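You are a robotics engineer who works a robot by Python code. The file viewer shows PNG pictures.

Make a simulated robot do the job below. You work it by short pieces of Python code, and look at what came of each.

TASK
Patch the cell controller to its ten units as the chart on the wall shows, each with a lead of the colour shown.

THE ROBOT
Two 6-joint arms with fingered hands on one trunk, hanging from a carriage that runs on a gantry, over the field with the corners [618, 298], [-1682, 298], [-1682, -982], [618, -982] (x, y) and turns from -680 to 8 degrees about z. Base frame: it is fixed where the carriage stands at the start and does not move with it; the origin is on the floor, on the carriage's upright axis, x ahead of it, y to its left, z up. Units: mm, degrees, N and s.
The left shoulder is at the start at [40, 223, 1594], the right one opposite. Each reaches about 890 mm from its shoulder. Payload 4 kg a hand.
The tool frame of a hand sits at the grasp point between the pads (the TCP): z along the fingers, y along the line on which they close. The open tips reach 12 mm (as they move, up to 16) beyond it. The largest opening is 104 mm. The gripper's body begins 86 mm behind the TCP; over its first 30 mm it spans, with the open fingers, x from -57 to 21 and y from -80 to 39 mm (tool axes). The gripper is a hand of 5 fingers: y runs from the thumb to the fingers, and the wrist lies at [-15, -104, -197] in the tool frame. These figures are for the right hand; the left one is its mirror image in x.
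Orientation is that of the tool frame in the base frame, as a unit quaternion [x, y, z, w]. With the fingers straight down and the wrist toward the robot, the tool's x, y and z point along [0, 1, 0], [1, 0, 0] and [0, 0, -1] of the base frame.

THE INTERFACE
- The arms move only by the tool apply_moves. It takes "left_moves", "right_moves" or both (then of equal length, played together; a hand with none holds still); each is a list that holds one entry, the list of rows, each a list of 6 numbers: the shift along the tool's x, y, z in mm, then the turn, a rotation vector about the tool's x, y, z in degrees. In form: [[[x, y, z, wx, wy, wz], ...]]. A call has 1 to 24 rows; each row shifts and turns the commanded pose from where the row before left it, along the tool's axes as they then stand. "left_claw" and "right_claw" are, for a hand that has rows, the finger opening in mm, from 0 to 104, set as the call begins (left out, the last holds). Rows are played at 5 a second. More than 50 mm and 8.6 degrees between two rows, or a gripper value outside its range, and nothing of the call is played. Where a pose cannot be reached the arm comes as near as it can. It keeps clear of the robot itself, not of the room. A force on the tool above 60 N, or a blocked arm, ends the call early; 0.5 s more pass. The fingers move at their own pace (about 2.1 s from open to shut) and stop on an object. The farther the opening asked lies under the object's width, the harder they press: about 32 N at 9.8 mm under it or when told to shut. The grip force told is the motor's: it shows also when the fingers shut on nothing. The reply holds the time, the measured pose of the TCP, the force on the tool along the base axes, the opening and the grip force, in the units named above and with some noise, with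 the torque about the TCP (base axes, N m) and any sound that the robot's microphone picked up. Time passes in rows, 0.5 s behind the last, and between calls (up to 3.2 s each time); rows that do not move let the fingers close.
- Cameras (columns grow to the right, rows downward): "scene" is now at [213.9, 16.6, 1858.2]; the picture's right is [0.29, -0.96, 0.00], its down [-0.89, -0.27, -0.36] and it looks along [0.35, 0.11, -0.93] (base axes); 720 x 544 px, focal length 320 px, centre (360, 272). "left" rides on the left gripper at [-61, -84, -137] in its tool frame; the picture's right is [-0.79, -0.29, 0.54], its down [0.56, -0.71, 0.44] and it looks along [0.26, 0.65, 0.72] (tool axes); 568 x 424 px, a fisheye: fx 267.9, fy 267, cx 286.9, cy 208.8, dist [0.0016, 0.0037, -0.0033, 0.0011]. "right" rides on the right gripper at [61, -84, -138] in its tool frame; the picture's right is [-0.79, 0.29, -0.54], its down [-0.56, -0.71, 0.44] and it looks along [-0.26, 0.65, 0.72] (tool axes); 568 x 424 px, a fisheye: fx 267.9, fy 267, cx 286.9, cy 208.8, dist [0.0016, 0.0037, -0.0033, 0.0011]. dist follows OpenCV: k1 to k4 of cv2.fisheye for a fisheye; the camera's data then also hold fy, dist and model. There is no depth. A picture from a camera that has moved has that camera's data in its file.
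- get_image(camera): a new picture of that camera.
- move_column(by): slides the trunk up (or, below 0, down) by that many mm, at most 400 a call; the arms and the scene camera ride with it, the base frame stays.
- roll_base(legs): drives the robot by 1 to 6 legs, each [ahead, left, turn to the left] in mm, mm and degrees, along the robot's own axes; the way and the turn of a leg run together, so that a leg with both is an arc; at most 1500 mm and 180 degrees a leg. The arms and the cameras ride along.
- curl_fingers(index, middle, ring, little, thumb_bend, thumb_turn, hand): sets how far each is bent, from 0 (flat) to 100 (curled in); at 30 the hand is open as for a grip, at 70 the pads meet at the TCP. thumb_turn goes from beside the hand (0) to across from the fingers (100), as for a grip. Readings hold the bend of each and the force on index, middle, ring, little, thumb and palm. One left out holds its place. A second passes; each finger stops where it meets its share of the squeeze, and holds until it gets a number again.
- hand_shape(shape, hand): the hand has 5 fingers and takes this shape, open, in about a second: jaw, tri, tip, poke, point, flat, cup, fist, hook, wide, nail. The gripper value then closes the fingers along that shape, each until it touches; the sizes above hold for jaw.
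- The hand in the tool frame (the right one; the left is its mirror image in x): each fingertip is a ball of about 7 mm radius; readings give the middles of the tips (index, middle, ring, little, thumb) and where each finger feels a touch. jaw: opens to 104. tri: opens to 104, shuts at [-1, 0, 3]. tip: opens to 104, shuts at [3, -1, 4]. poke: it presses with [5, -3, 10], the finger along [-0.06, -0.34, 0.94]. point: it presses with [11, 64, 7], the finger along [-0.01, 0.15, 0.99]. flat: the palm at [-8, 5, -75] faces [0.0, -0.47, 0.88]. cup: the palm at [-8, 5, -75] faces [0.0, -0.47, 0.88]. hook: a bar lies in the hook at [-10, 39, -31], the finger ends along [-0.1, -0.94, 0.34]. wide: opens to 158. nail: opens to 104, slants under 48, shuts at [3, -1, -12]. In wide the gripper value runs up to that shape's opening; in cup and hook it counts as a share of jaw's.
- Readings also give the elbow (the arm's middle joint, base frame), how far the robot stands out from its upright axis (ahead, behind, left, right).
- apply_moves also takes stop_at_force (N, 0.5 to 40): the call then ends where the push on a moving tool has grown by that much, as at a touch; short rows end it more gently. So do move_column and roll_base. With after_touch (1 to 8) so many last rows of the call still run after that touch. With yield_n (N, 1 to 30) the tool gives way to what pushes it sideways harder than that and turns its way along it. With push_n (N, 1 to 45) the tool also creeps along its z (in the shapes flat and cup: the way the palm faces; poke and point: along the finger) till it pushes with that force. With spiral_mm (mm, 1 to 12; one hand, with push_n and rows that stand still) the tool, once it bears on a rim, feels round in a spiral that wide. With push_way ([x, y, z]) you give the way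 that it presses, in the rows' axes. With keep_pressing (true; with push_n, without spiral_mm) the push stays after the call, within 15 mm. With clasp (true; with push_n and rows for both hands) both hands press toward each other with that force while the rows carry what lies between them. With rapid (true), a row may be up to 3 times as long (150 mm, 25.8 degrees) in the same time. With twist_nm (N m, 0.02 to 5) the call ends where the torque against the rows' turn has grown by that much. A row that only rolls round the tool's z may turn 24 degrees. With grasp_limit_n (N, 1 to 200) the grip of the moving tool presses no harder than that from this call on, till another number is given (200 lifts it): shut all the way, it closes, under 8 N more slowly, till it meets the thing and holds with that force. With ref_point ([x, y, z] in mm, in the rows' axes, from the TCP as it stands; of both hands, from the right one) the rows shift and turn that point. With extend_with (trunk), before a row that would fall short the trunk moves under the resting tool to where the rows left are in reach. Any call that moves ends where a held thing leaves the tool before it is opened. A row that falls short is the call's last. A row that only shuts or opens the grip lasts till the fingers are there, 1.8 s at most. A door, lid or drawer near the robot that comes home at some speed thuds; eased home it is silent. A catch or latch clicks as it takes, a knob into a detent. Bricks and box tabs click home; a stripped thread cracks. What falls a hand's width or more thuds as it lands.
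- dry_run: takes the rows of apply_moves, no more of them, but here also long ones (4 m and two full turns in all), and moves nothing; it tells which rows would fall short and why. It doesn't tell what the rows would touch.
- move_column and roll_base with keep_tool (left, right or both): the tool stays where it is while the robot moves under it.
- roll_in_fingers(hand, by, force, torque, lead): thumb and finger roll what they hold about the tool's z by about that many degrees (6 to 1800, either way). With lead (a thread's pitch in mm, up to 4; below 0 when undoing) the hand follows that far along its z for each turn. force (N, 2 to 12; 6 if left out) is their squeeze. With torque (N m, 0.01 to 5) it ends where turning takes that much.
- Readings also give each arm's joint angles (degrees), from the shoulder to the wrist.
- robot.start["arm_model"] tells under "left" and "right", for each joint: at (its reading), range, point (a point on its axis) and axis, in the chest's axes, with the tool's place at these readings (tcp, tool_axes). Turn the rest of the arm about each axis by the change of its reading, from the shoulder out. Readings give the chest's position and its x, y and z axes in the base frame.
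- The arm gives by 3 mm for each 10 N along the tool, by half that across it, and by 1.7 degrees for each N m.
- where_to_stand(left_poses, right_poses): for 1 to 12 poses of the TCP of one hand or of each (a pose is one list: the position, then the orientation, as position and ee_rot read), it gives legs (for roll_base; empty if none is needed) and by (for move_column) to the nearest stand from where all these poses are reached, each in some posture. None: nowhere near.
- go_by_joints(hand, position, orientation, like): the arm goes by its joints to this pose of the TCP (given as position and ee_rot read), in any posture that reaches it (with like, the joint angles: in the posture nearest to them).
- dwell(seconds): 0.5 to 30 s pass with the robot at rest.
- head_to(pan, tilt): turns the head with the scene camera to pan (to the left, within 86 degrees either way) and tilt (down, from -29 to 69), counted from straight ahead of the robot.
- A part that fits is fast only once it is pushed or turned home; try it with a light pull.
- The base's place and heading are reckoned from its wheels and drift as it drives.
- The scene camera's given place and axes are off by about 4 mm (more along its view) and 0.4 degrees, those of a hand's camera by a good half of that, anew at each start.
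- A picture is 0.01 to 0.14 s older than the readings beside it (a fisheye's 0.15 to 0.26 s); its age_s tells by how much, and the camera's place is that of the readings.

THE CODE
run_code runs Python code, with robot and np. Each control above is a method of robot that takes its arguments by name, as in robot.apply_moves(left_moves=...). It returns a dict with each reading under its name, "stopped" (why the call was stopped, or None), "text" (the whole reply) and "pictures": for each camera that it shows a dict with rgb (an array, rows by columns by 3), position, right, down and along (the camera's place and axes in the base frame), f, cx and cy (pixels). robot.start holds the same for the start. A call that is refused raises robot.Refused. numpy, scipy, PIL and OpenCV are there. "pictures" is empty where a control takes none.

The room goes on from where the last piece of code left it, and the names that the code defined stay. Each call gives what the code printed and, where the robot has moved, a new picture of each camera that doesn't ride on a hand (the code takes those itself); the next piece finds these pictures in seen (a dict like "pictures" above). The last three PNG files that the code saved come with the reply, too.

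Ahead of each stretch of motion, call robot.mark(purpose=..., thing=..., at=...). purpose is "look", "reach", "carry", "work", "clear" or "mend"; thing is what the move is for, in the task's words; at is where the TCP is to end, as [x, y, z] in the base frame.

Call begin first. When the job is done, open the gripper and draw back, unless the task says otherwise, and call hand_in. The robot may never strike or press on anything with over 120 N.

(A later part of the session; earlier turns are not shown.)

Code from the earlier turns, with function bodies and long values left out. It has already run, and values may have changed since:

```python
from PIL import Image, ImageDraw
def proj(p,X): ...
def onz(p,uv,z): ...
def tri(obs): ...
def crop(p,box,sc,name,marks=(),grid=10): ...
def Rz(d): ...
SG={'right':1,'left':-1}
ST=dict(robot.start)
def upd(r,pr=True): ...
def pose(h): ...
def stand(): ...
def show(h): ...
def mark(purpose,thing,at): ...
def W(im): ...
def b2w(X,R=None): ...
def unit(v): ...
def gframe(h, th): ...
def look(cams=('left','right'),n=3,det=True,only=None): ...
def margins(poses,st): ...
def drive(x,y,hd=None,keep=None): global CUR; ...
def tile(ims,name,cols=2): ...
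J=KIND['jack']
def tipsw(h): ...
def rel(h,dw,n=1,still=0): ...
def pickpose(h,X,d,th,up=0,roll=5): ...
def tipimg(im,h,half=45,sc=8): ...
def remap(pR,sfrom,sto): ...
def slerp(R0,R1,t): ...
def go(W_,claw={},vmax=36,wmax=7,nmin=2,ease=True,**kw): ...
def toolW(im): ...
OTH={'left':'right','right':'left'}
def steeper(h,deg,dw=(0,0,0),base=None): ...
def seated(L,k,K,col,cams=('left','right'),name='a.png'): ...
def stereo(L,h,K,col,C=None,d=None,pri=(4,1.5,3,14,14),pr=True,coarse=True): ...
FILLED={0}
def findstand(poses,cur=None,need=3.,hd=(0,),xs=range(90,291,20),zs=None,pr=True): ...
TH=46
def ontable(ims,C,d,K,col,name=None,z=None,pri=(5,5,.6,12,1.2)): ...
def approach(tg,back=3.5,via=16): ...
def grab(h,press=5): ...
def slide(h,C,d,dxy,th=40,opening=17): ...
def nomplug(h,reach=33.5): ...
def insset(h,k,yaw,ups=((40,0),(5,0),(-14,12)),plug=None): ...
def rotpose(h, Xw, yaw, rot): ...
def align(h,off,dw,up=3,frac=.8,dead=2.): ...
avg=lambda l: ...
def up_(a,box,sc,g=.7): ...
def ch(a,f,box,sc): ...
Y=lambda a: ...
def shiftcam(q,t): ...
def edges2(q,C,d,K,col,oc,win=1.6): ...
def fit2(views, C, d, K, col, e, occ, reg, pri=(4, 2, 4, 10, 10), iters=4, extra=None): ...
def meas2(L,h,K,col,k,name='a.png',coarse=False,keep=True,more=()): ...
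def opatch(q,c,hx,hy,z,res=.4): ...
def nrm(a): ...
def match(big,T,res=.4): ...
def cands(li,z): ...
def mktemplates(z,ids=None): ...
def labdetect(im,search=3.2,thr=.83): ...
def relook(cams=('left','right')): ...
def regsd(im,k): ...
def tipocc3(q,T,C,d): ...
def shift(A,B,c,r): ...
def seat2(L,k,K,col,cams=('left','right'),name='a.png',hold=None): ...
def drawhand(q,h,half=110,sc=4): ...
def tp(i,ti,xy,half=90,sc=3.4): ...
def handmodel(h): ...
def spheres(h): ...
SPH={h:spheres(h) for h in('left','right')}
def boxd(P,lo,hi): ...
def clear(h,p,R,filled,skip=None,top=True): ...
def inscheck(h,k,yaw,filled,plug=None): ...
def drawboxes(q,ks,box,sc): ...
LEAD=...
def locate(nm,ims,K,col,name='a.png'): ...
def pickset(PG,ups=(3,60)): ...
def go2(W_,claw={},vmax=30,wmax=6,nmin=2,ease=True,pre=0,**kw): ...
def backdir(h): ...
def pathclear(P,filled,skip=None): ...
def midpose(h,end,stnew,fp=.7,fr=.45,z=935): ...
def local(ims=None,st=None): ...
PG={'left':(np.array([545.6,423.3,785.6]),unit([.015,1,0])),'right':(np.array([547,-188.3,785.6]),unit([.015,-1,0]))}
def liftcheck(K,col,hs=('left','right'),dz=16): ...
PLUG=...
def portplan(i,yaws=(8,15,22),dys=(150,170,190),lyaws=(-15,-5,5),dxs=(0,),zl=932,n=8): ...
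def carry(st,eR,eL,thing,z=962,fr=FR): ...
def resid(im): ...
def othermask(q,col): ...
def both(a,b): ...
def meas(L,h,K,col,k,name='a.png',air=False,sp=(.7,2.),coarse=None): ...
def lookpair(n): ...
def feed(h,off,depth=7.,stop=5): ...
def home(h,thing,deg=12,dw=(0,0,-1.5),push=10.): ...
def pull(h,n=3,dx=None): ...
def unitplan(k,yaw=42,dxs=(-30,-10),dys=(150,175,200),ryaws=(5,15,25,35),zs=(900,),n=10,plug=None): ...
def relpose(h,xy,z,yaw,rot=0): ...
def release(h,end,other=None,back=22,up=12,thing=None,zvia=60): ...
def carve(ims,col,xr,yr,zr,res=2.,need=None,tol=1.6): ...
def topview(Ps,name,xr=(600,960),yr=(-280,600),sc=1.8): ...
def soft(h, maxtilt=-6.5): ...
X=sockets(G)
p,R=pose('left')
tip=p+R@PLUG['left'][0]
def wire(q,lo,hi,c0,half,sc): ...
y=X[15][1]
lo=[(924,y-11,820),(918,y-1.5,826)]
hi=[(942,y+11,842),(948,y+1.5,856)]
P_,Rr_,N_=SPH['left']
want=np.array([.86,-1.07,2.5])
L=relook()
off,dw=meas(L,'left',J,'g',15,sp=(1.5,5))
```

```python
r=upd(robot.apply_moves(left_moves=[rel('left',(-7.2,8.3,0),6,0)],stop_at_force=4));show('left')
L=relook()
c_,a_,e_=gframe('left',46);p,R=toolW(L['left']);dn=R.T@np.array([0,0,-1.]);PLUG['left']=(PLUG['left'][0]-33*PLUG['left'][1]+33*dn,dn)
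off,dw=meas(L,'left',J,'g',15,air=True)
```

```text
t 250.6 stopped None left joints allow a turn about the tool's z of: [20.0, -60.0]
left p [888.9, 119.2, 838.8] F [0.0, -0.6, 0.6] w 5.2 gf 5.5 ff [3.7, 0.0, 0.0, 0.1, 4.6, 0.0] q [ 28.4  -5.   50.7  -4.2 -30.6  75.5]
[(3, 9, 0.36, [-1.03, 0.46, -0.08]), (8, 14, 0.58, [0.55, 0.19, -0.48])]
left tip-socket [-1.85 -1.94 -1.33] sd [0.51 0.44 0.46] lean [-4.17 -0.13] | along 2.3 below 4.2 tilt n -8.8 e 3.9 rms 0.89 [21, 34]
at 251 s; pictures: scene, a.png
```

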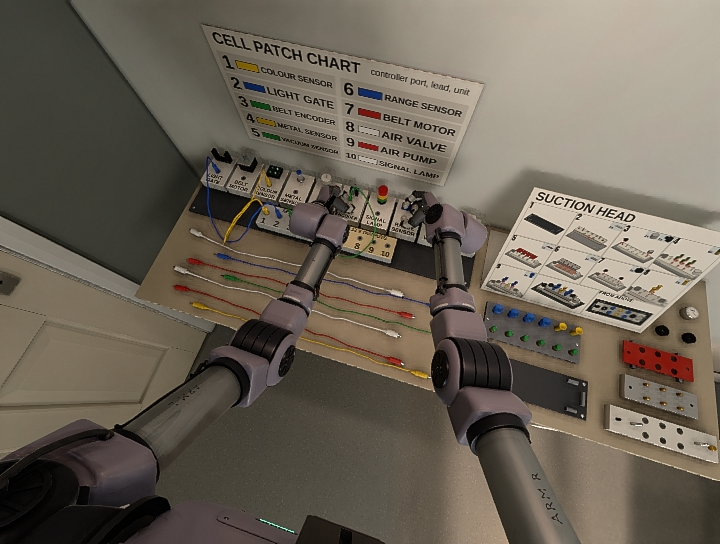

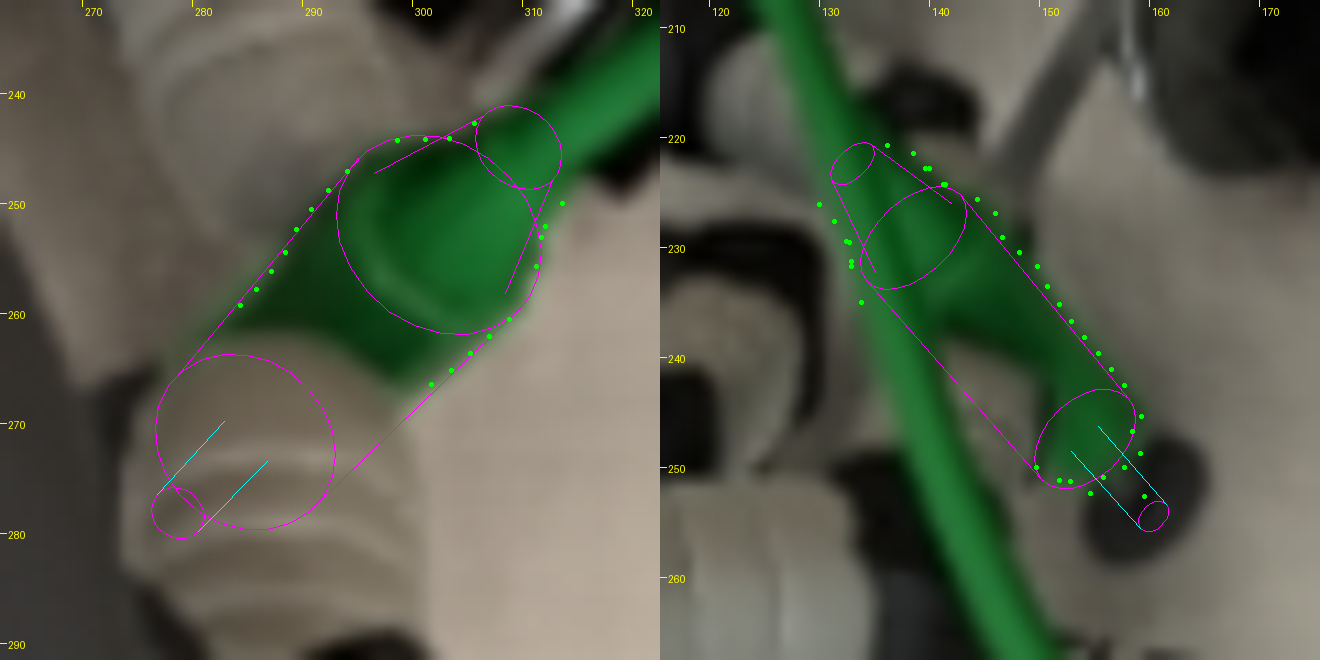

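```python
r=go({'left':[steeper('left',7,(-1.2,0,-3.2))]},wmax=3,ease=False,stop_at_force=6);show('left')
def home(h,thing,deg=12,dw=(0,0,-1.5),push=10.,back=1.8):
    mark('work',thing,pose(h)[0]+[0,0,-9])
    r=go({h:[steeper(h,deg,dw)]},wmax=4,ease=False,claw={h:0},grasp_limit_n=20);sn='snap' in r['text']
    show(h);z0=pose(h)[0][2];u=pose(h)[1]@gframe(h,46)[2];u[2]=0;u=unit(u);F=np.array(ST[h+'_force'])
    lat=np.clip(.15*F*[1,1,0],-.6,.6)
    r=upd(robot.apply_moves(**{h+'_moves':[rel(h,lat+np.array([0,0,-push*.4]),3)+rel(h,-back*u+np.array([0,0,-push*.6]),4)]},stop_at_force=16));sn|='snap' in r['text']
    show(h);print('went %.1f'%(z0-pose(h)[0][2]),'SNAP' if sn else 'no snap');return sn
if home('left','green plug into the belt encoder',5,(0,0,-1),10):
    mark('work','light pull on the green plug in the belt encoder',pose('left')[0]+[0,0,2]);pull('left')
L=relook();seated(L,15,J,'g')
```

```text
chk left rows 3 err 0.0 margin 8.8 dq 3 minq6 32 [ 29.87  -6.15  49.17 -12.21 -35.56  78.27]
t 251.7 stopped None left joints allow a turn about the tool's z of: [30.0, -50.0]
left p [886.3, 121.6, 834.6] F [0.1, 0.3, 2.0] w 6.0 gf 7.3 ff [4.6, 0.0, 0.1, 0.0, 5.4, 0.0] q [ 29.6  -6.   49.5 -11.7 -35.2  78. ]
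 chk left rows 2 err 0.0 margin 8.5 dq 3 minq6 37 [ 31.2   -6.77  47.51 -16.68 -38.62  79.35]
t 252.7 stopped None left joints allow a turn about the tool's z of: [40.0, -40.0]
left p [884.0, 121.0, 834.2] F [0.7, -1.3, 2.5] w 4.6 gf 17.2 ff [15.5, 0.0, 0.0, 0.2, 16.6, 0.1] q [ 31.3  -6.9  47.3 -16.8 -38.6  79.4]
t 254.7 stopped None left joints allow a turn about the tool's z of: [30.0, -40.0]
left p [885.6, 121.9, 829.4] F [-1.6, 0.8, 10.7] w 5.4 gf 20.3 ff [19.5, 0.0, 0.0, 0.1, 20.7, 0.1] q [ 31.6  -6.9  45.5 -17.7 -36.7  80.4]
went 4.8 no snap
[(2, 7, 0.3, [-0.42, 0.06, 0.35]), (6, 16, 0.48, [-0.06, -0.16, 0.05])]
front face - socket [0.25 0.45 3.65] lean [-1.1   2.94] rms 0.88 [20, 35]
at 255 s; pictures: scene, a.png
```

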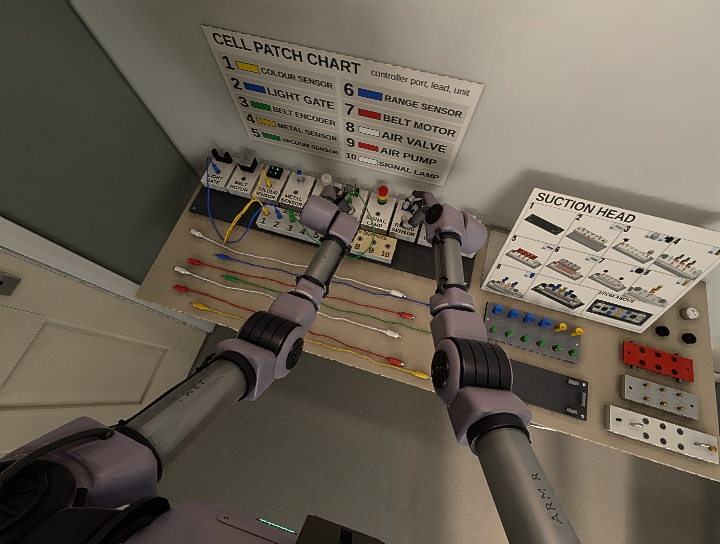

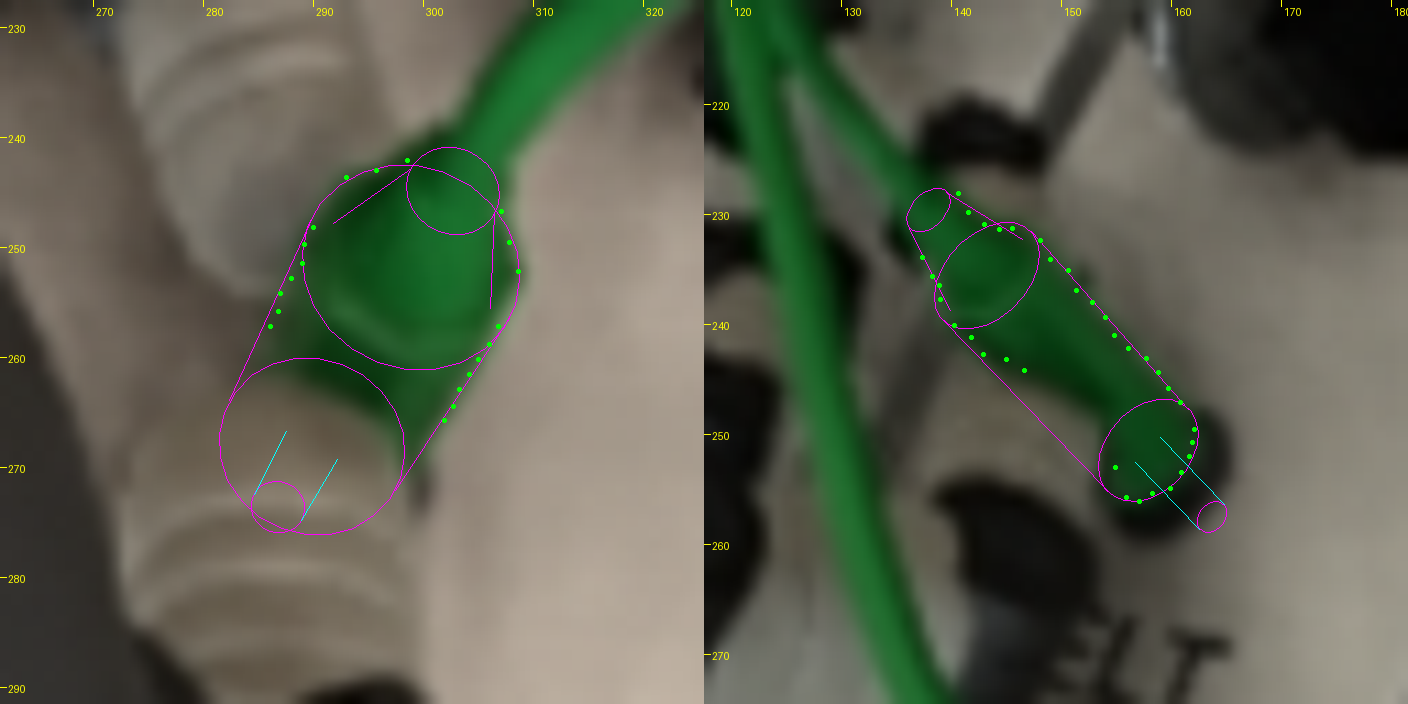

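```python
def more(h,dz=4.,stop=9):
    F=np.array(ST[h+'_force']);lat=np.clip(.4*F*[1,1,0],-2.5,2.5);u=pose(h)[1]@gframe(h,46)[2];u[2]=0;u=unit(u)
    r=upd(robot.apply_moves(**{h+'_moves':[rel(h,lat+np.array([0,0,-dz*.3]),2)+rel(h,-.4*u+np.array([0,0,-dz*.7]),2)]},stop_at_force=stop));show(h);return 'snap' in r['text']
if more('left',4.5):
    mark('work','light pull on the green plug in the belt encoder',pose('left')[0]+[0,0,2]);pull('left')
L=relook();seated(L,15,J,'g')
```

```text
t 255.8 stopped None left joints allow a turn about the tool's z of: [30.0, -40.0] | heard: snap
left p [885.9, 121.6, 824.8] F [0.0, 0.3, 10.0] w 5.3 gf 20.3 ff [19.3, 0.1, 0.0, 0.1, 20.2, 0.0] q [ 31.7  -6.7  44.5 -17.8 -35.8  80.7]
t 257.2 stopped None left joints allow a turn about the tool's z of: [30.0, -40.0]
left p [884.0, 122.2, 829.6] F [-0.3, 1.4, -2.8] w 2.9 gf 12.9 ff [11.9, 0.0, 0.0, 0.0, 11.0, 0.0] q [ 31.5  -6.8  46.1 -17.  -37.8  79.8]
pull: rose 4.8 mean [0.45, 1.03, -3.7]
[(2, 6, 0.36, [0.31, -0.01, -0.42]), (6, 15, 0.42, [-0.58, -0.03, -0.3])]
front face - socket [-0.26  0.7  -0.47] lean [0.7  3.25] rms 1.01 [23, 39]
at 257 s; pictures: scene, a.png
```

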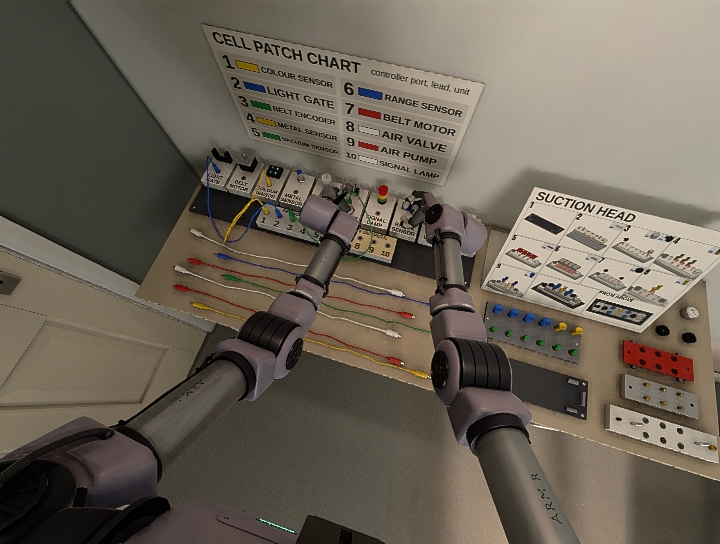

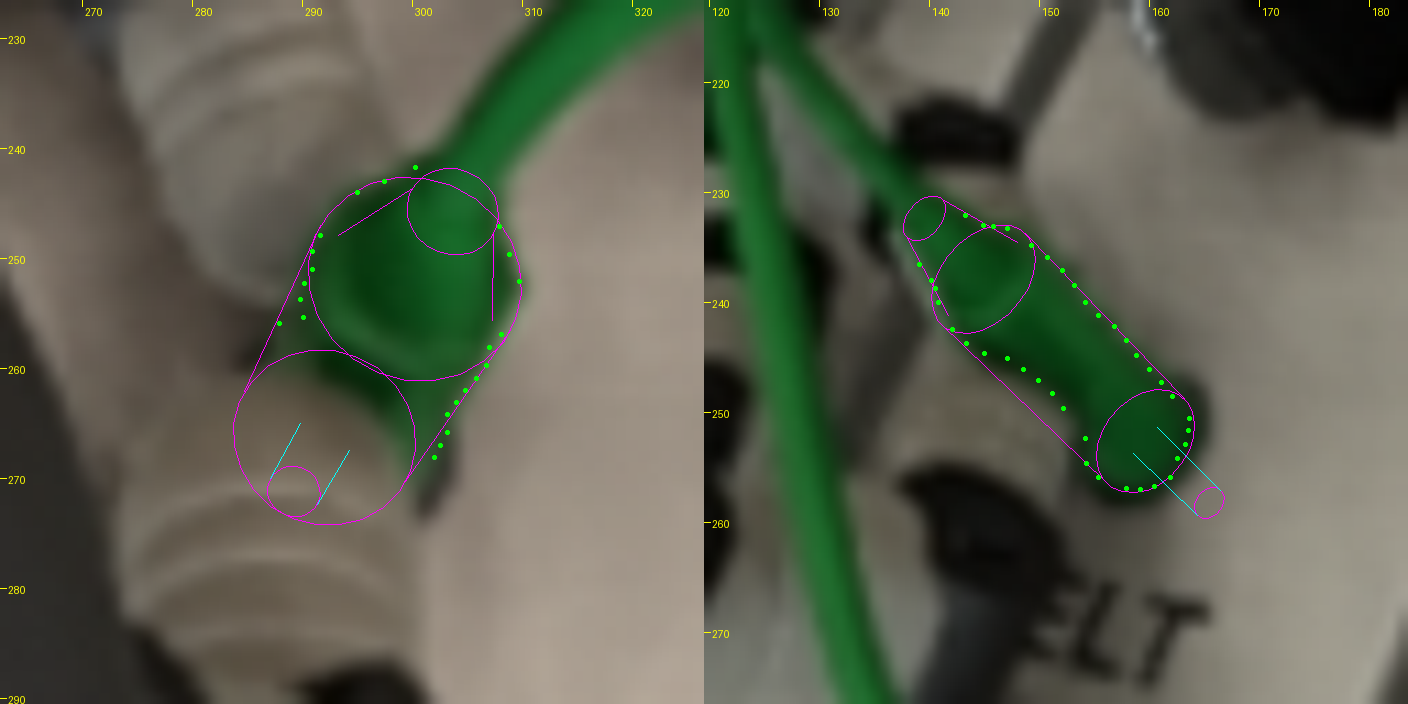

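```python
FILLED.add(15);LASTK=15
def topick(nm,K,col,thing,last='left',fp=(.7,.75),fr=(.5,.5),zs=(945,930),dry_=False):
    global PG,STP
    S=relook(('scene',))['scene'];PG={h:(np.array([c[0],c[1],785.7]),np.array([0,-SG[h]*1.,0])) for h,c in zip(('left','right'),LEAD[nm])}
    STP=(np.mean([PG[h][0][0] for h in PG])-535,np.mean([PG[h][0][1] for h in PG]),stand()[2],0)
    print('pick stand',np.round(STP),margins(pickset(PG,(3,55)),STP))
    hov={h:pickpose(h,(C[0],C[1],789.3),d,TH,55,0) for h,(C,d) in PG.items()}
    best={}
    for h,z in zip(('left','right'),zs):
        for f1,f2 in((.7,.55),(.8,.55),(.8,.4),(.9,.4),(.9,.25)):
            m=midpose(h,hov[h],STP,f1,f2,z);p0,R0=pose(h)
            mg=margins([(h,*m),(h,p0+(m[0]-p0)*[.5,.5,.9],slerp(R0,m[1],.35))],stand()).min();best[h]=m
            if mg>2: break
        print(h,f1,f2,m[0],mg)
    if dry_: return
    r=release(last,best[last],best[OTH[last]],back=34,up=14,thing=thing,zvia=72)
    return r
r=topick('Y2',J,'y','green plug in the belt encoder')
L=relook(('left','right','scene'));seated(L,15,J,'g',('left','scene'),'a.png')
tile([crop(L[c]['p'],(0,0,568,424),1.7,None,grid=50) for c in('left','right')],'b.png');LA3=L
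```

```text
[(6, 0, 0.3, [-0.09, -0.09, 0.11])]
pick stand [ -41.  116. 1354.    0.] [4.33 2.2  4.2  2.07]
left 0.8 0.4 [757.21 220.58 945.  ] 5.130509634420767
right 0.8 0.4 [ 755.87 -313.22  930.  ] 3.6396861793854214
 clear left ('units', (10.4, 'l1'), 1)
 clear right ('orn18', (24.9, 'l1'), 1)
 chk left rows 15 err 0.0 margin 5.1 dq 7 minq6 40 [ 15.1   -5.9   95.29 -26.35 -73.84  39.  ]
 chk right rows 15 err 0.0 margin -0.2 dq 7 minq6 42 [ 15.81  -2.39  97.68  -0.44 -76.77  10.23]
t 262.2 stopped None left joints allow a turn about the tool's z of: [150.0, -90.0] | right joints allow a turn about the tool's z of: [110.0, -140.0]
[(8, 18, 0.41, [0.21, 0.16, -0.07]), (5, 5, 0.32, [0.04, 0.27, -0.14]), (12, 0, 0.24, [-0.07, -0.08, 0.07])]
front face - socket [ 1.38 -0.74 -0.83] lean [4.57 0.79] rms 0.83 [38, 36]
at 262 s; pictures: scene, a.png, b.png
```

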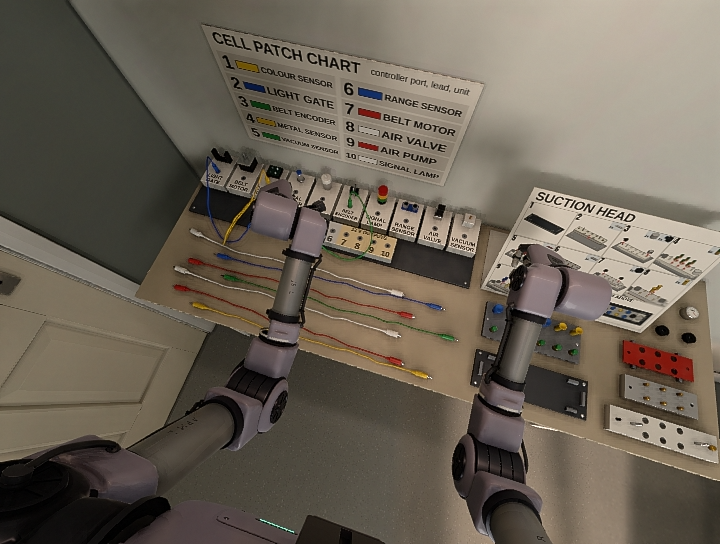

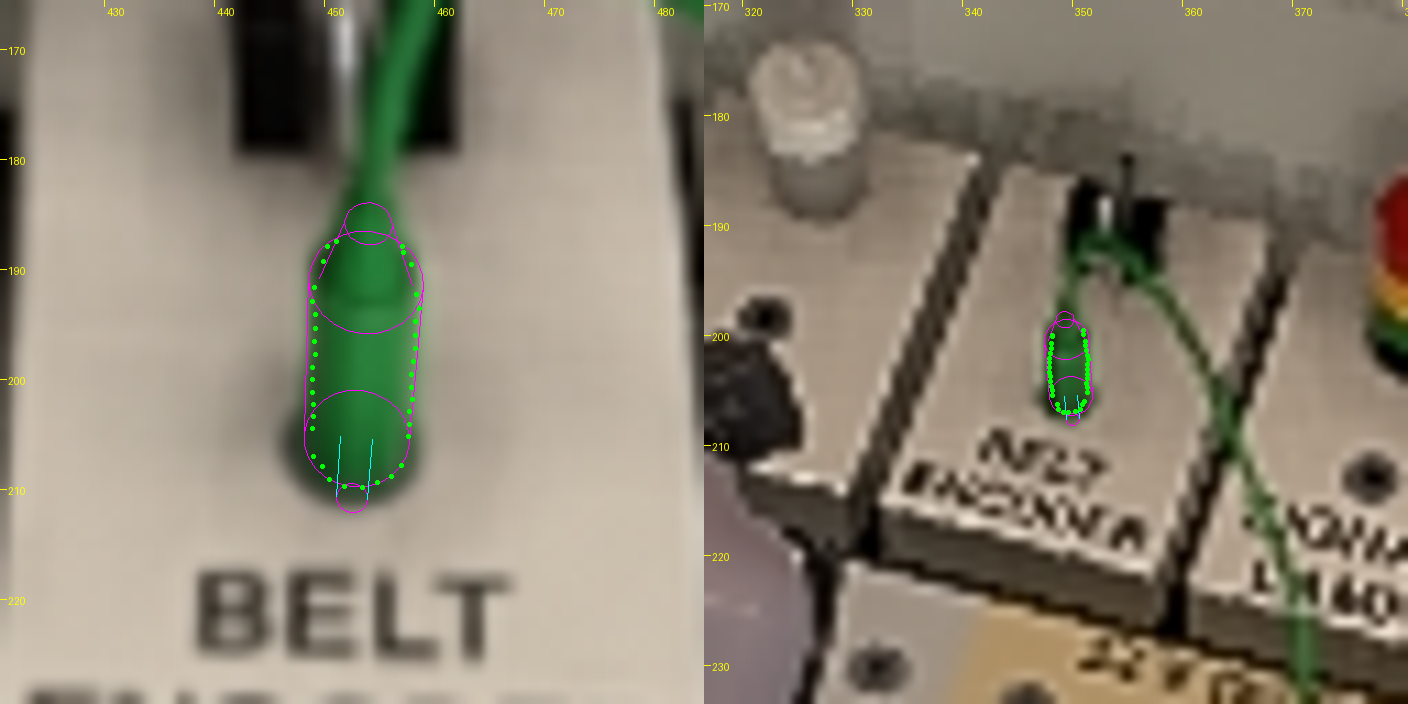

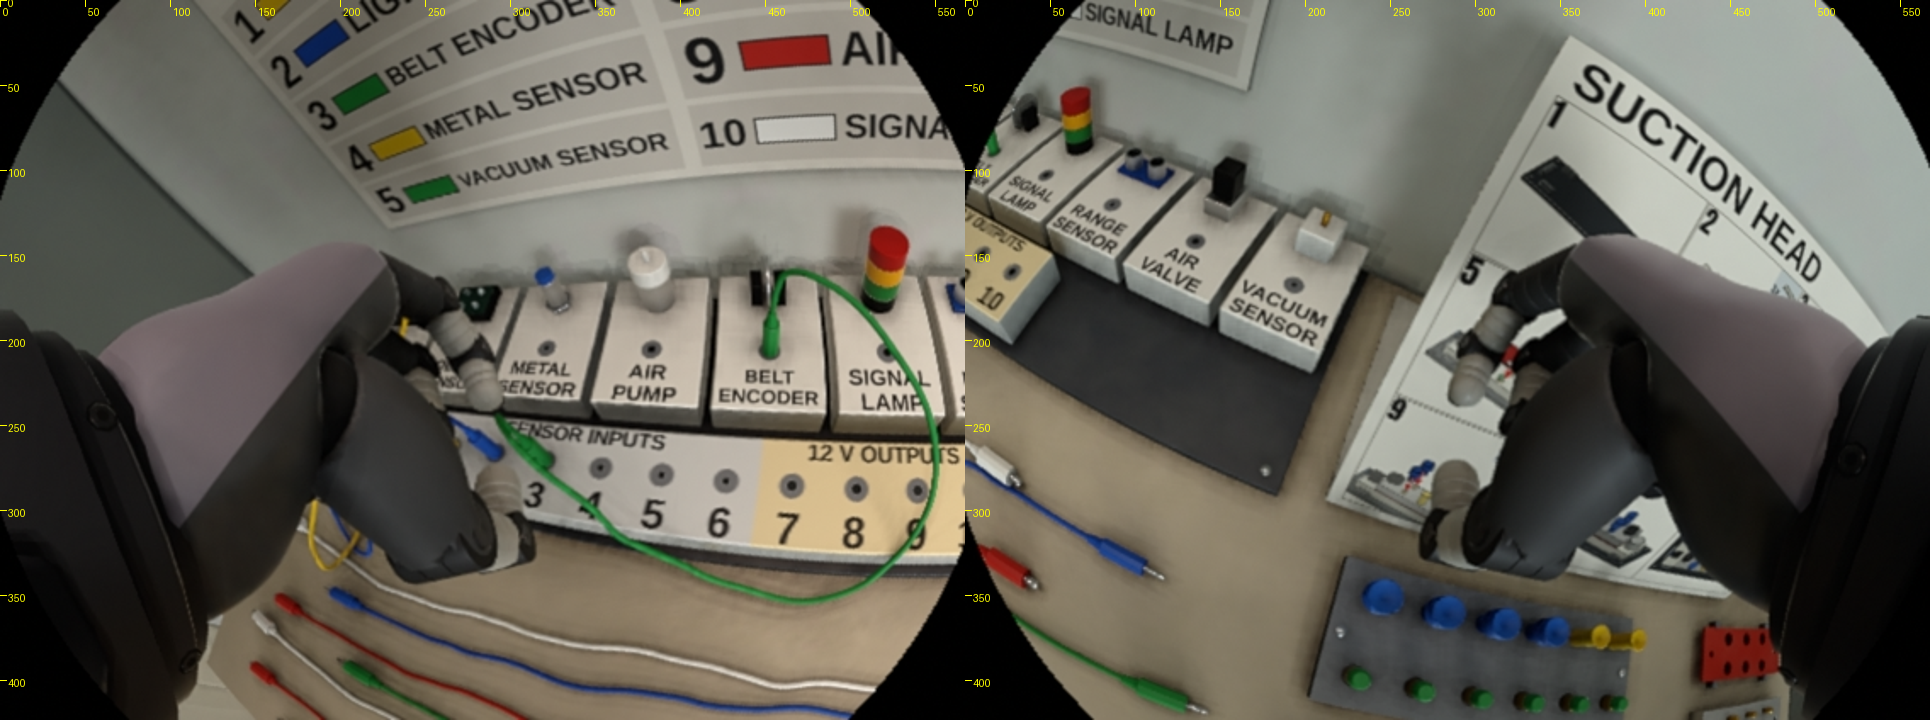

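```python
qr,qs=W(L['right']),W(L['scene'])
A_,_=tri([(qr,(213,293)),(qs,(480,289))]);B_,e_=tri([(qr,(355,22)),(qs,(533,187))]);print(A_,B_,e_,onz(qs,(645,332),A_[2]));show('right')
CARD=(A_,B_,onz(qs,(645,332),A_[2]))
_clear0=clear
def clear(h,p,R,filled,skip=None,top=True):
    out=_clear0(h,p,R,filled,skip,top);P,Rr,N=SPH[h];pw,Rw=b2w(p,R);Pw=P@Rw.T+pw
    u=unit(CARD[2]-CARD[0]);v=CARD[1]-CARD[0];Lv=np.linalg.norm(v-(v@u)*u);v=unit(v-(v@u)*u);n=np.cross(u,v);n=n if n[2]>0 else -n
    Q=(Pw-CARD[0])@np.c_[u,v,n];d=boxd(Q,np.array([0,0,-200.]),np.array([420,Lv,0.]))-Rr;j=d.argmin();out.append(('card',(round(float(d[j]),1),N[j])))
    d=boxd(Pw,np.array([490,-570,770.]),np.array([715,-285,822.]))-Rr;j=d.argmin();out.append(('trays',(round(float(d[j]),1),N[j])))
    return sorted(out,key=lambda kv:kv[1][0])
print(clear('right',*pose('right'),FILLED)[:3])
for s in np.linspace(0,1,5):
    st=tuple(np.array(stand())+s*(np.array(STP)-stand()));print([clear(h,*remap(pose(h),stand(),st),FILLED)[0] for h in('left','right')])
```

```text
[ 764.91 -295.06  775.64] [ 911.69 -291.69 1044.12] [array([-1. , -0.3]), array([0.4, 0. ])] [ 772.79 -732.03  775.64]
right p [755.7, -314.6, 933.4] F [0.3, 0.2, 0.7] w 23.1 gf 0.0 ff [0.1, 0.0, 0.0, 0.0, 0.0, 0.0] q [ 15.8  -2.1  98.1  -0.1 -77.4  10.1]
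[('card', (49.7, 'i1')), ('trays', (115.2, 't2')), ('units', (143.8, 'i2'))]
[('plug2', (101.8, 'i2')), ('card', (49.7, 'i1'))]
[('plug2', (118.5, 'i2')), ('card', (103.5, 'i1'))]
[('plug1', (157.9, 'i2')), ('trays', (130.0, 't2'))]
[('ctrl', (199.0, 'i2')), ('trays', (152.2, 'l1'))]
[('ctrl', (249.5, 'i2')), ('trays', (173.6, 'l1'))]
at 262 s; pictures: none, as the robot has not moved
```

```python
def hover(K,col,thing,opening=18,hs=('left','right'),up=55):
    global PG
    mark('reach',thing,pickpose('right',(*PG['right'][0][:2],789.3),PG['right'][1],TH,0,0)[0])
    if np.hypot(STP[0]-stand()[0],STP[1]-stand()[1])>3: drive(STP[0],STP[1],STP[3])
    S=relook(('scene',))['scene'];Wp={}
    for h in hs:
        C,d=PG[h];p0,R0=pose(h);p1,R1=pickpose(h,(C[0],C[1],789.3),d,TH,up,0);Wp[h]=[(p0+(p1-p0)*[.65,.75,.45],slerp(R0,R1,.55)),(p1,R1)]
    r=go2(Wp,claw={h:opening for h in hs},vmax=26,wmax=6.5)
    L=relook(('left','right','scene'));I=[]
    for h in hs:
        C,d,im_=ontable([L[h]],*PG[h],K,col);PG[h]=(C,d);I+=im_
    tile(I,'a.png');tile([crop(L[c]['p'],(0,0,568,424),1.7,None,grid=50) for c in('left','right')],'b.png');return L
L=hover(J,'y','yellow lead')
ims=[LA3['left'],LA3['scene'],L['scene'],L['left'],L['right']]
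Pg=carve(ims,'g',(690,900),(-20,300),(780,930),2.,need=3)
topview([(Pg,(0,255,0))],'c.png')
```

```text
t 264.3 stopped None 
stand [ -32.3   122.6  1353.9    -0.09]
[(13, 0, 0.24, [0.0, 0.01, 0.03])]
 chk left rows 11 err 0.0 margin 0.2 dq 7 minq6 48 [  6.31  -9.74  68.86 -76.08 -48.09  32.87]
 chk right rows 11 err 0.0 margin 1.8 dq 10 minq6 48 [  6.6   -8.47  68.81 -74.56 -47.74  32.39]
t 267.7 stopped None left joints allow a turn about the tool's z of: [140.0, -70.0] | right joints allow a turn about the tool's z of: [70.0, -140.0]
[(0, 0, 0.0, [0.0, 0.0, 0.0]), (0, 0, 0.0, [0.0, 0.0, 0.0]), (13, 0, 0.24, [-0.01, 0.01, 0.06])]
plug [492.42 421.52 785.42] [ 0.03  1.   -0.04] rms 0.62 [42]
plug [ 496.33 -190.34  785.86] [ 0.02 -1.   -0.02] rms 0.67 [42]
at 268 s; pictures: scene, a.png, b.png, c.png
```

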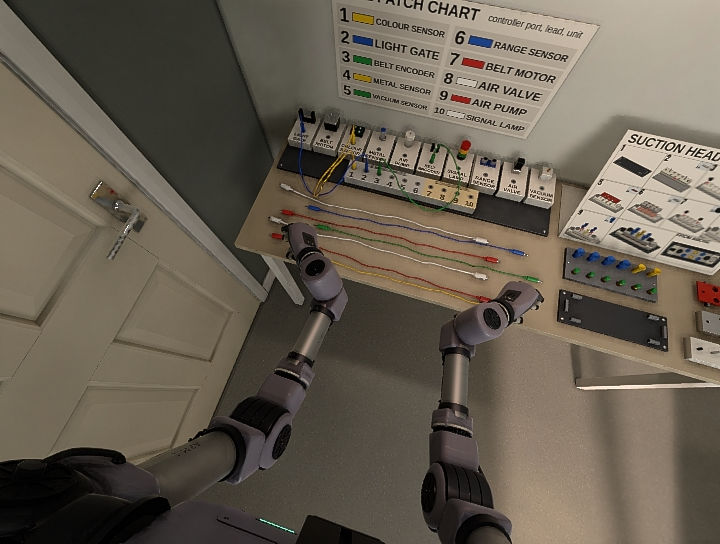

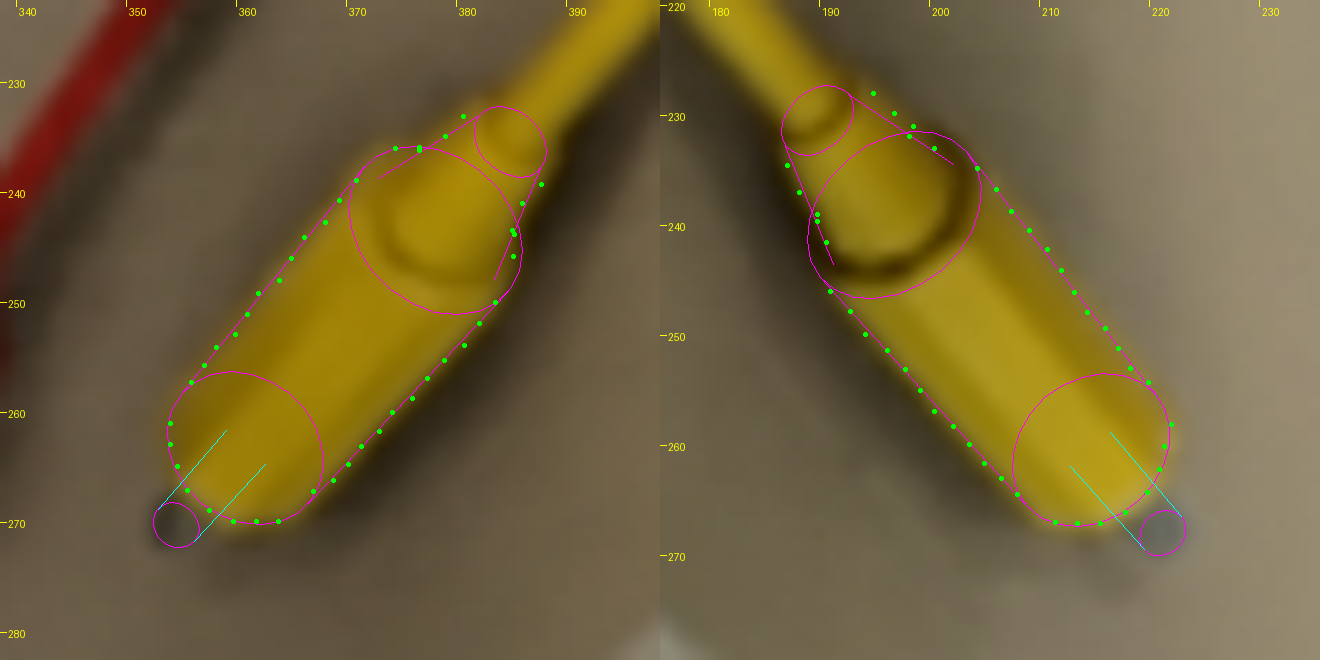

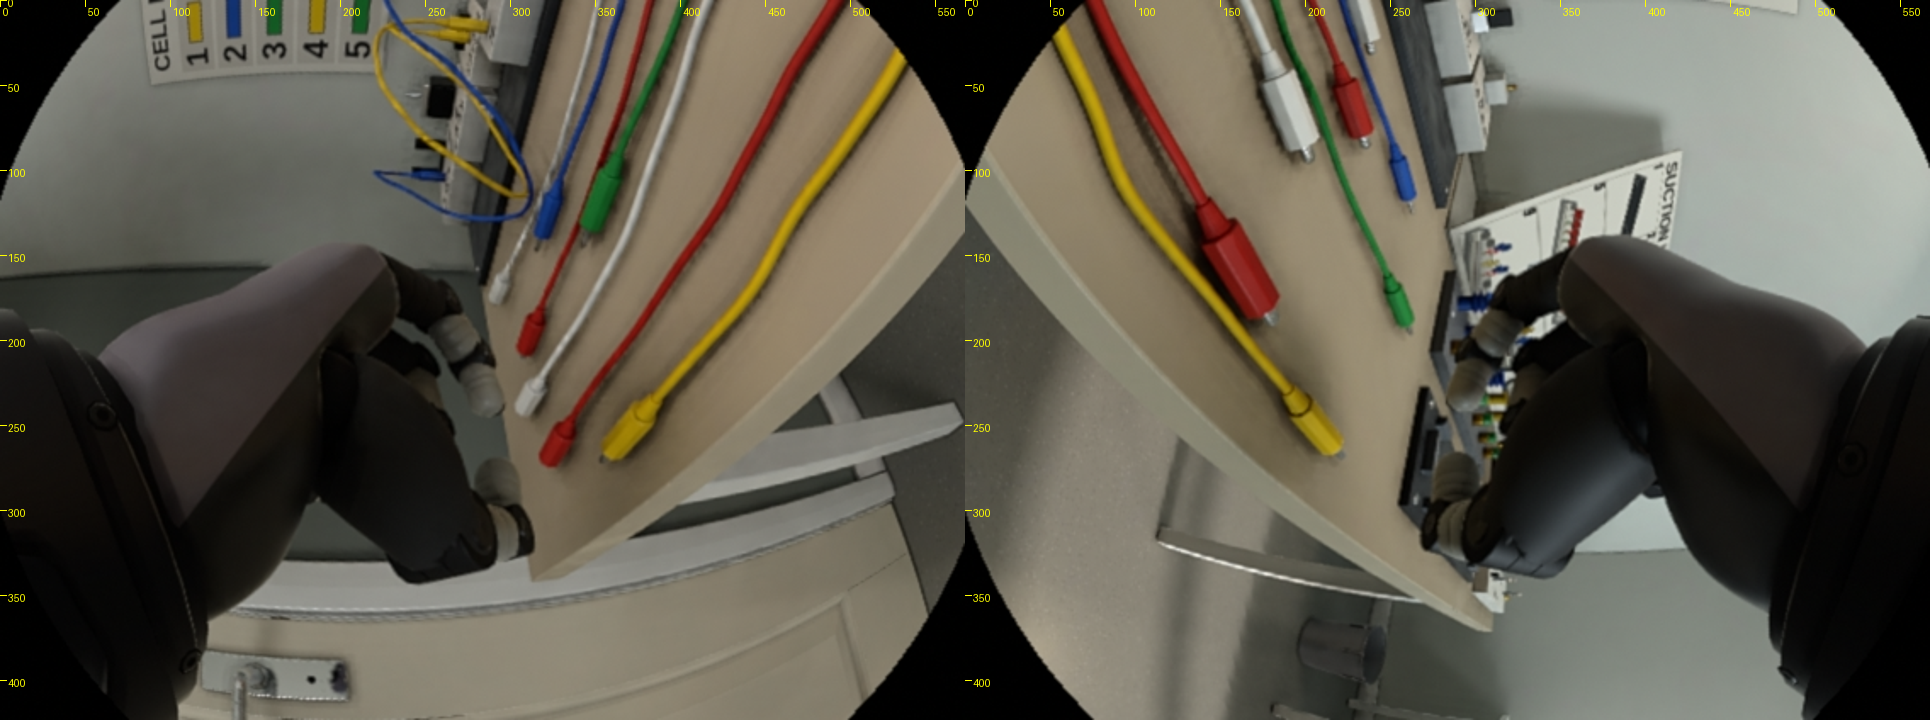

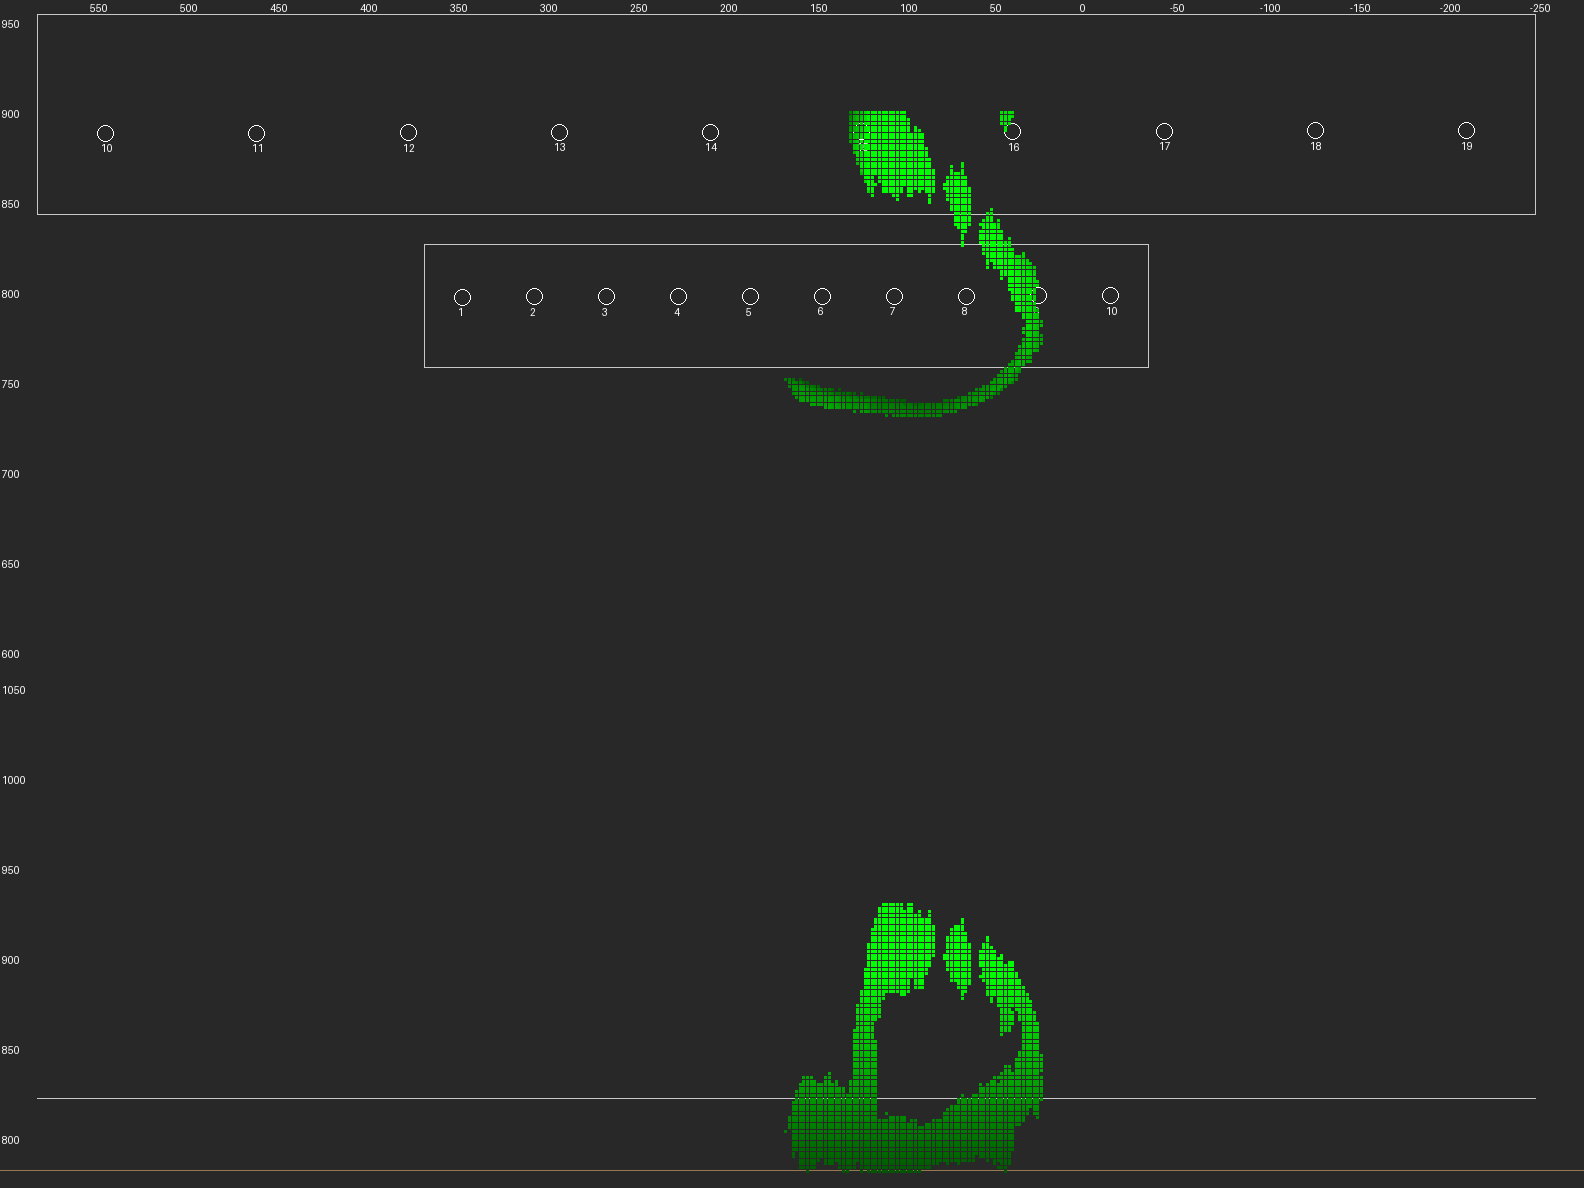

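```python
def take(K,col,rolls={'left':0,'right':0},back=3,hs=('right','left'),dy=.7):
    tg={h:(PG[h][0]-dy*PG[h][1],unit(PG[h][1]*[.7,1,0]),rolls[h]) for h in hs}
    r=go(approach(tg,back=back),stop_at_force=4,vmax=20)
    for h in hs: show(h);print(tipsw(h))
    if r['stopped']:
        L=look(det=False);tile([tipimg(L[h],h,50,7) for h in hs],'a.png');return False
    for h in hs:
        if not grab(h):
            L=look(det=False);tile([tipimg(L[h],h,50,7) for h in hs],'a.png');return False
    liftcheck(K,col);return True
ok=take(J,'y',rolls={'left':-1,'right':0})
```

```text
chk right rows 5 err 0.0 margin 3.3 dq 5 minq6 44 [  9.01  -5.96  55.63 -82.34 -43.98  46.55]
 chk left rows 5 err 0.0 margin 1.3 dq 5 minq6 44 [  7.96  -7.39  56.24 -85.28 -44.05  48.56]
t 270.3 stopped None left joints allow a turn about the tool's z of: [130.0, -50.0] | right joints allow a turn about the tool's z of: [50.0, -120.0]
right p [495.5, -196.2, 785.3] F [-0.6, -0.6, -0.4] w 17.1 gf 0.1 ff [0.0, 0.1, 0.1, 0.0, 0.0, 0.0] q [  9.2  -6.2  55.1 -82.8 -44.4  47.1]
[[ 514.67 -185.53  791.  ]
 [ 480.79 -185.13  791.  ]]
left p [494.0, 431.0, 787.2] F [-0.3, -0.1, 0.2] w 16.9 gf 0.0 ff [0.1, 0.1, 0.0, 0.0, 0.0, 0.0] q [  8.   -7.2  56.  -85.6 -43.9  49. ]
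[[510.32 417.87 794.06]
 [477.6  418.83 791.66]]
right pressed tips z [788.31 788.58] F [1.5, -0.5, 4.5] ff [3.5, 0.1, 0.1, 0.1, 0.5, 0.1] contact at [ 501.77 -194.58] None
right shut tips z [788.6  790.63] w 9.5 ff [7.8, 0.1, 0.1, 0.1, 3.1, 0.0] None
left pressed tips z [788.42 787.76] F [-0.1, -1.5, 5.3] ff [2.7, 0.0, 0.0, 0.1, 2.7, 0.0] contact at [489.34 420.27] None
left shut tips z [787.01 788.87] w 9.0 ff [9.1, 0.0, 0.0, 0.0, 3.9, 0.1] None
t 277.8 stopped None left joints allow a turn about the tool's z of: [130.0, -50.0] | right joints allow a turn about the tool's z of: [50.0, -130.0]
left p [493.3, 426.8, 795.1] F [0.5, 0.2, 1.0] w 6.8 gf 5.3 ff [4.6, 0.0, 0.0, 0.0, 4.6, 0.0] q [  7.3  -8.   58.8 -84.1 -44.4  46. ]
 inhand C [-0.83 -1.86 -7.74] d [0.71 0.15 0.68] along 5.3 below tips 2.7 e off -0.6 tilt n -2.8 e 1.4
right p [494.3, -194.4, 795.3] F [0.9, 0.1, 0.0] w 7.7 gf 5.7 ff [4.5, 0.0, 0.1, 0.1, 4.4, 0.1] q [  8.5  -6.9  57.9 -81.2 -45.   44.1]
 inhand C [ 2.91 -0.98 -9.18] d [-0.7   0.08  0.71] along 2.8 below tips 2.0 e off 0.5 tilt n -0.4 e -1.9
at 278 s; pictures: scene, a.png
```

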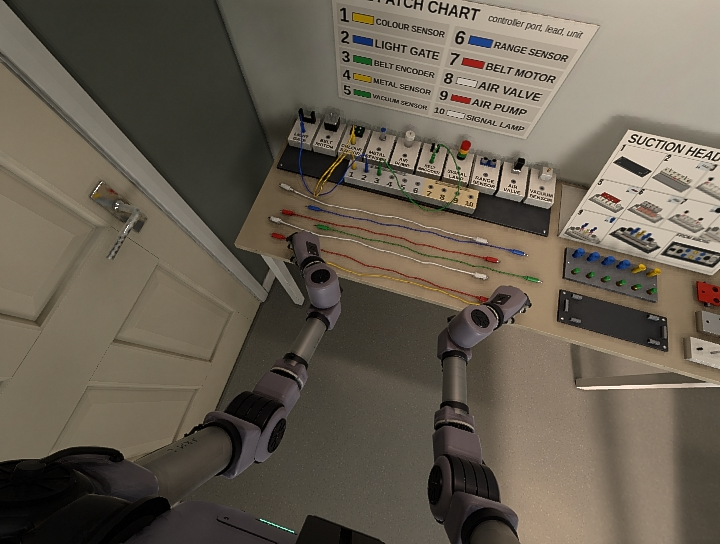

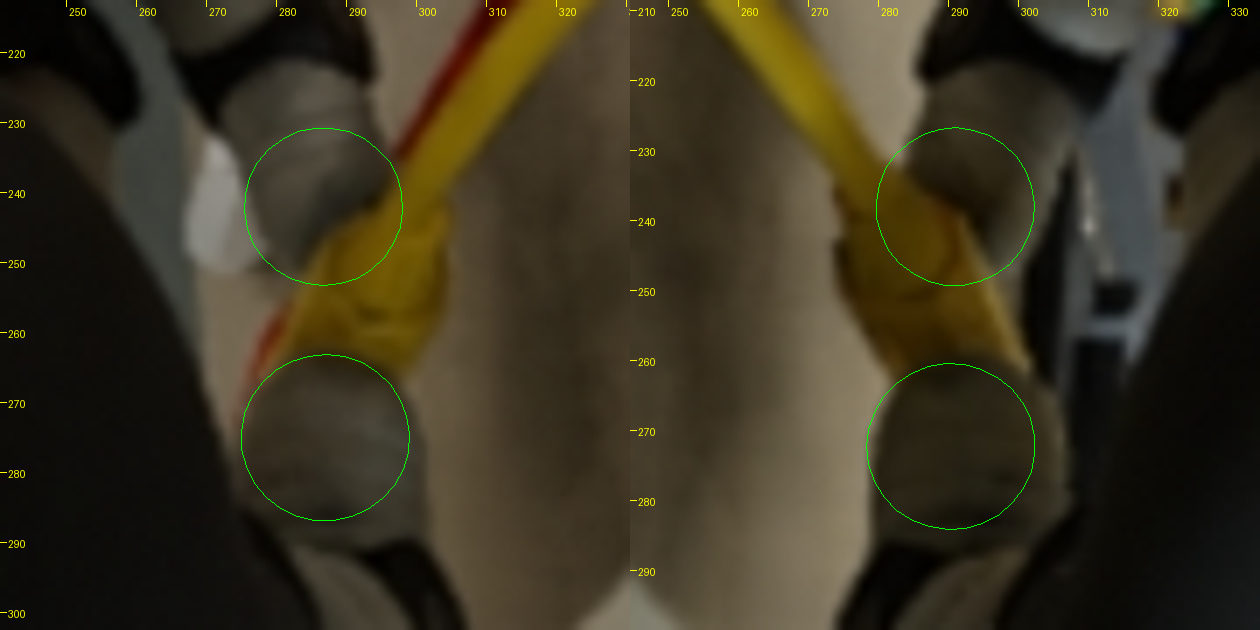

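```python
def guess():
    for h in('left','right'):
        c,a,e=gframe(h,42);T=np.array(ST[h+'_fingertips'])[[0,4]].mean(0);n=np.cross(a,e);n=n if n[2]>0 else -n
        PLUG[h]=(T+3.5*a+2.7*n+(15+KK['Lp'])*a,a)
KK=J;guess()
portplan(3,yaws=(0,6),dys=(170,),lyaws=(20,),zl=928,n=12);unitplan(13,38,dxs=(-40,-10),dys=(140,170),zs=(942,),n=8)
```

```text
(297, [120.0, 192.7, 1353.9, 7.3], 6, np.float64(5.0), 0, 170, 20, np.float64(7.6), [430.0, 337.0])
(297, [120.0, 222.7, 1353.9, 7.3], 0, np.float64(4.7), 0, 170, 20, np.float64(3.9), [430.0, 337.0])
(297, [120.0, 273.0, 1353.9, 0.0], 0, np.float64(5.4), 0, 170, 20, np.float64(3.6), [430.0, 337.0])
(297, [120.0, 243.0, 1353.9, 0.0], 6, np.float64(3.1), 0, 170, 20, np.float64(7.2), [430.0, 337.0])
(297, [120.0, 162.7, 1353.9, 7.3], 6, np.float64(2.5), 0, 170, 20, np.float64(11.2), [430.0, 337.0])
(316, [190.0, 119.3, 1353.9, 0.0], 4.4, -10, 140, 942, 15, 5.2, [196.0, 259.0], ('orn16', (39.2, 'l1')))
(320, [230.0, 61.7, 1353.9, 7.3], 2.7, -10, 140, 942, 25, 3.8, [208.0, 243.0], ('wall', (29.5, 'p3')))
(323, [230.0, 31.7, 1353.9, 7.3], 6.7, -10, 140, 942, 35, 6.6, [223.0, 229.0], ('wall', (17.4, 'p3')))
(327, [190.0, 119.3, 1353.9, 0.0], 4.4, -40, 140, 942, 25, 5.8, [223.0, 224.0], ('orn16', (47.4, 'l1')))
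(329, [230.0, 61.7, 1353.9, 7.3], 2.7, -40, 140, 942, 35, 4.3, [240.0, 213.0], ('wall', (47.4, 'p3')))
(329, [190.0, 119.3, 1353.9, 0.0], 4.4, -10, 170, 942, 5, 2.7, [166.0, 273.0], ('orn16', (29.2, 'l1')))
(335, [190.0, 89.3, 1353.9, 0.0], 7.2, -10, 170, 942, 15, 5.2, [178.0, 252.0], ('orn16', (24.4, 'l1')))
(340, [230.0, 89.3, 1353.9, 0.0], 5.3, -10, 170, 942, 25, 4.3, [192.0, 234.0], ('orn16', (23.8, 'l1')))
at 278 s; pictures: none, as the robot has not moved
```

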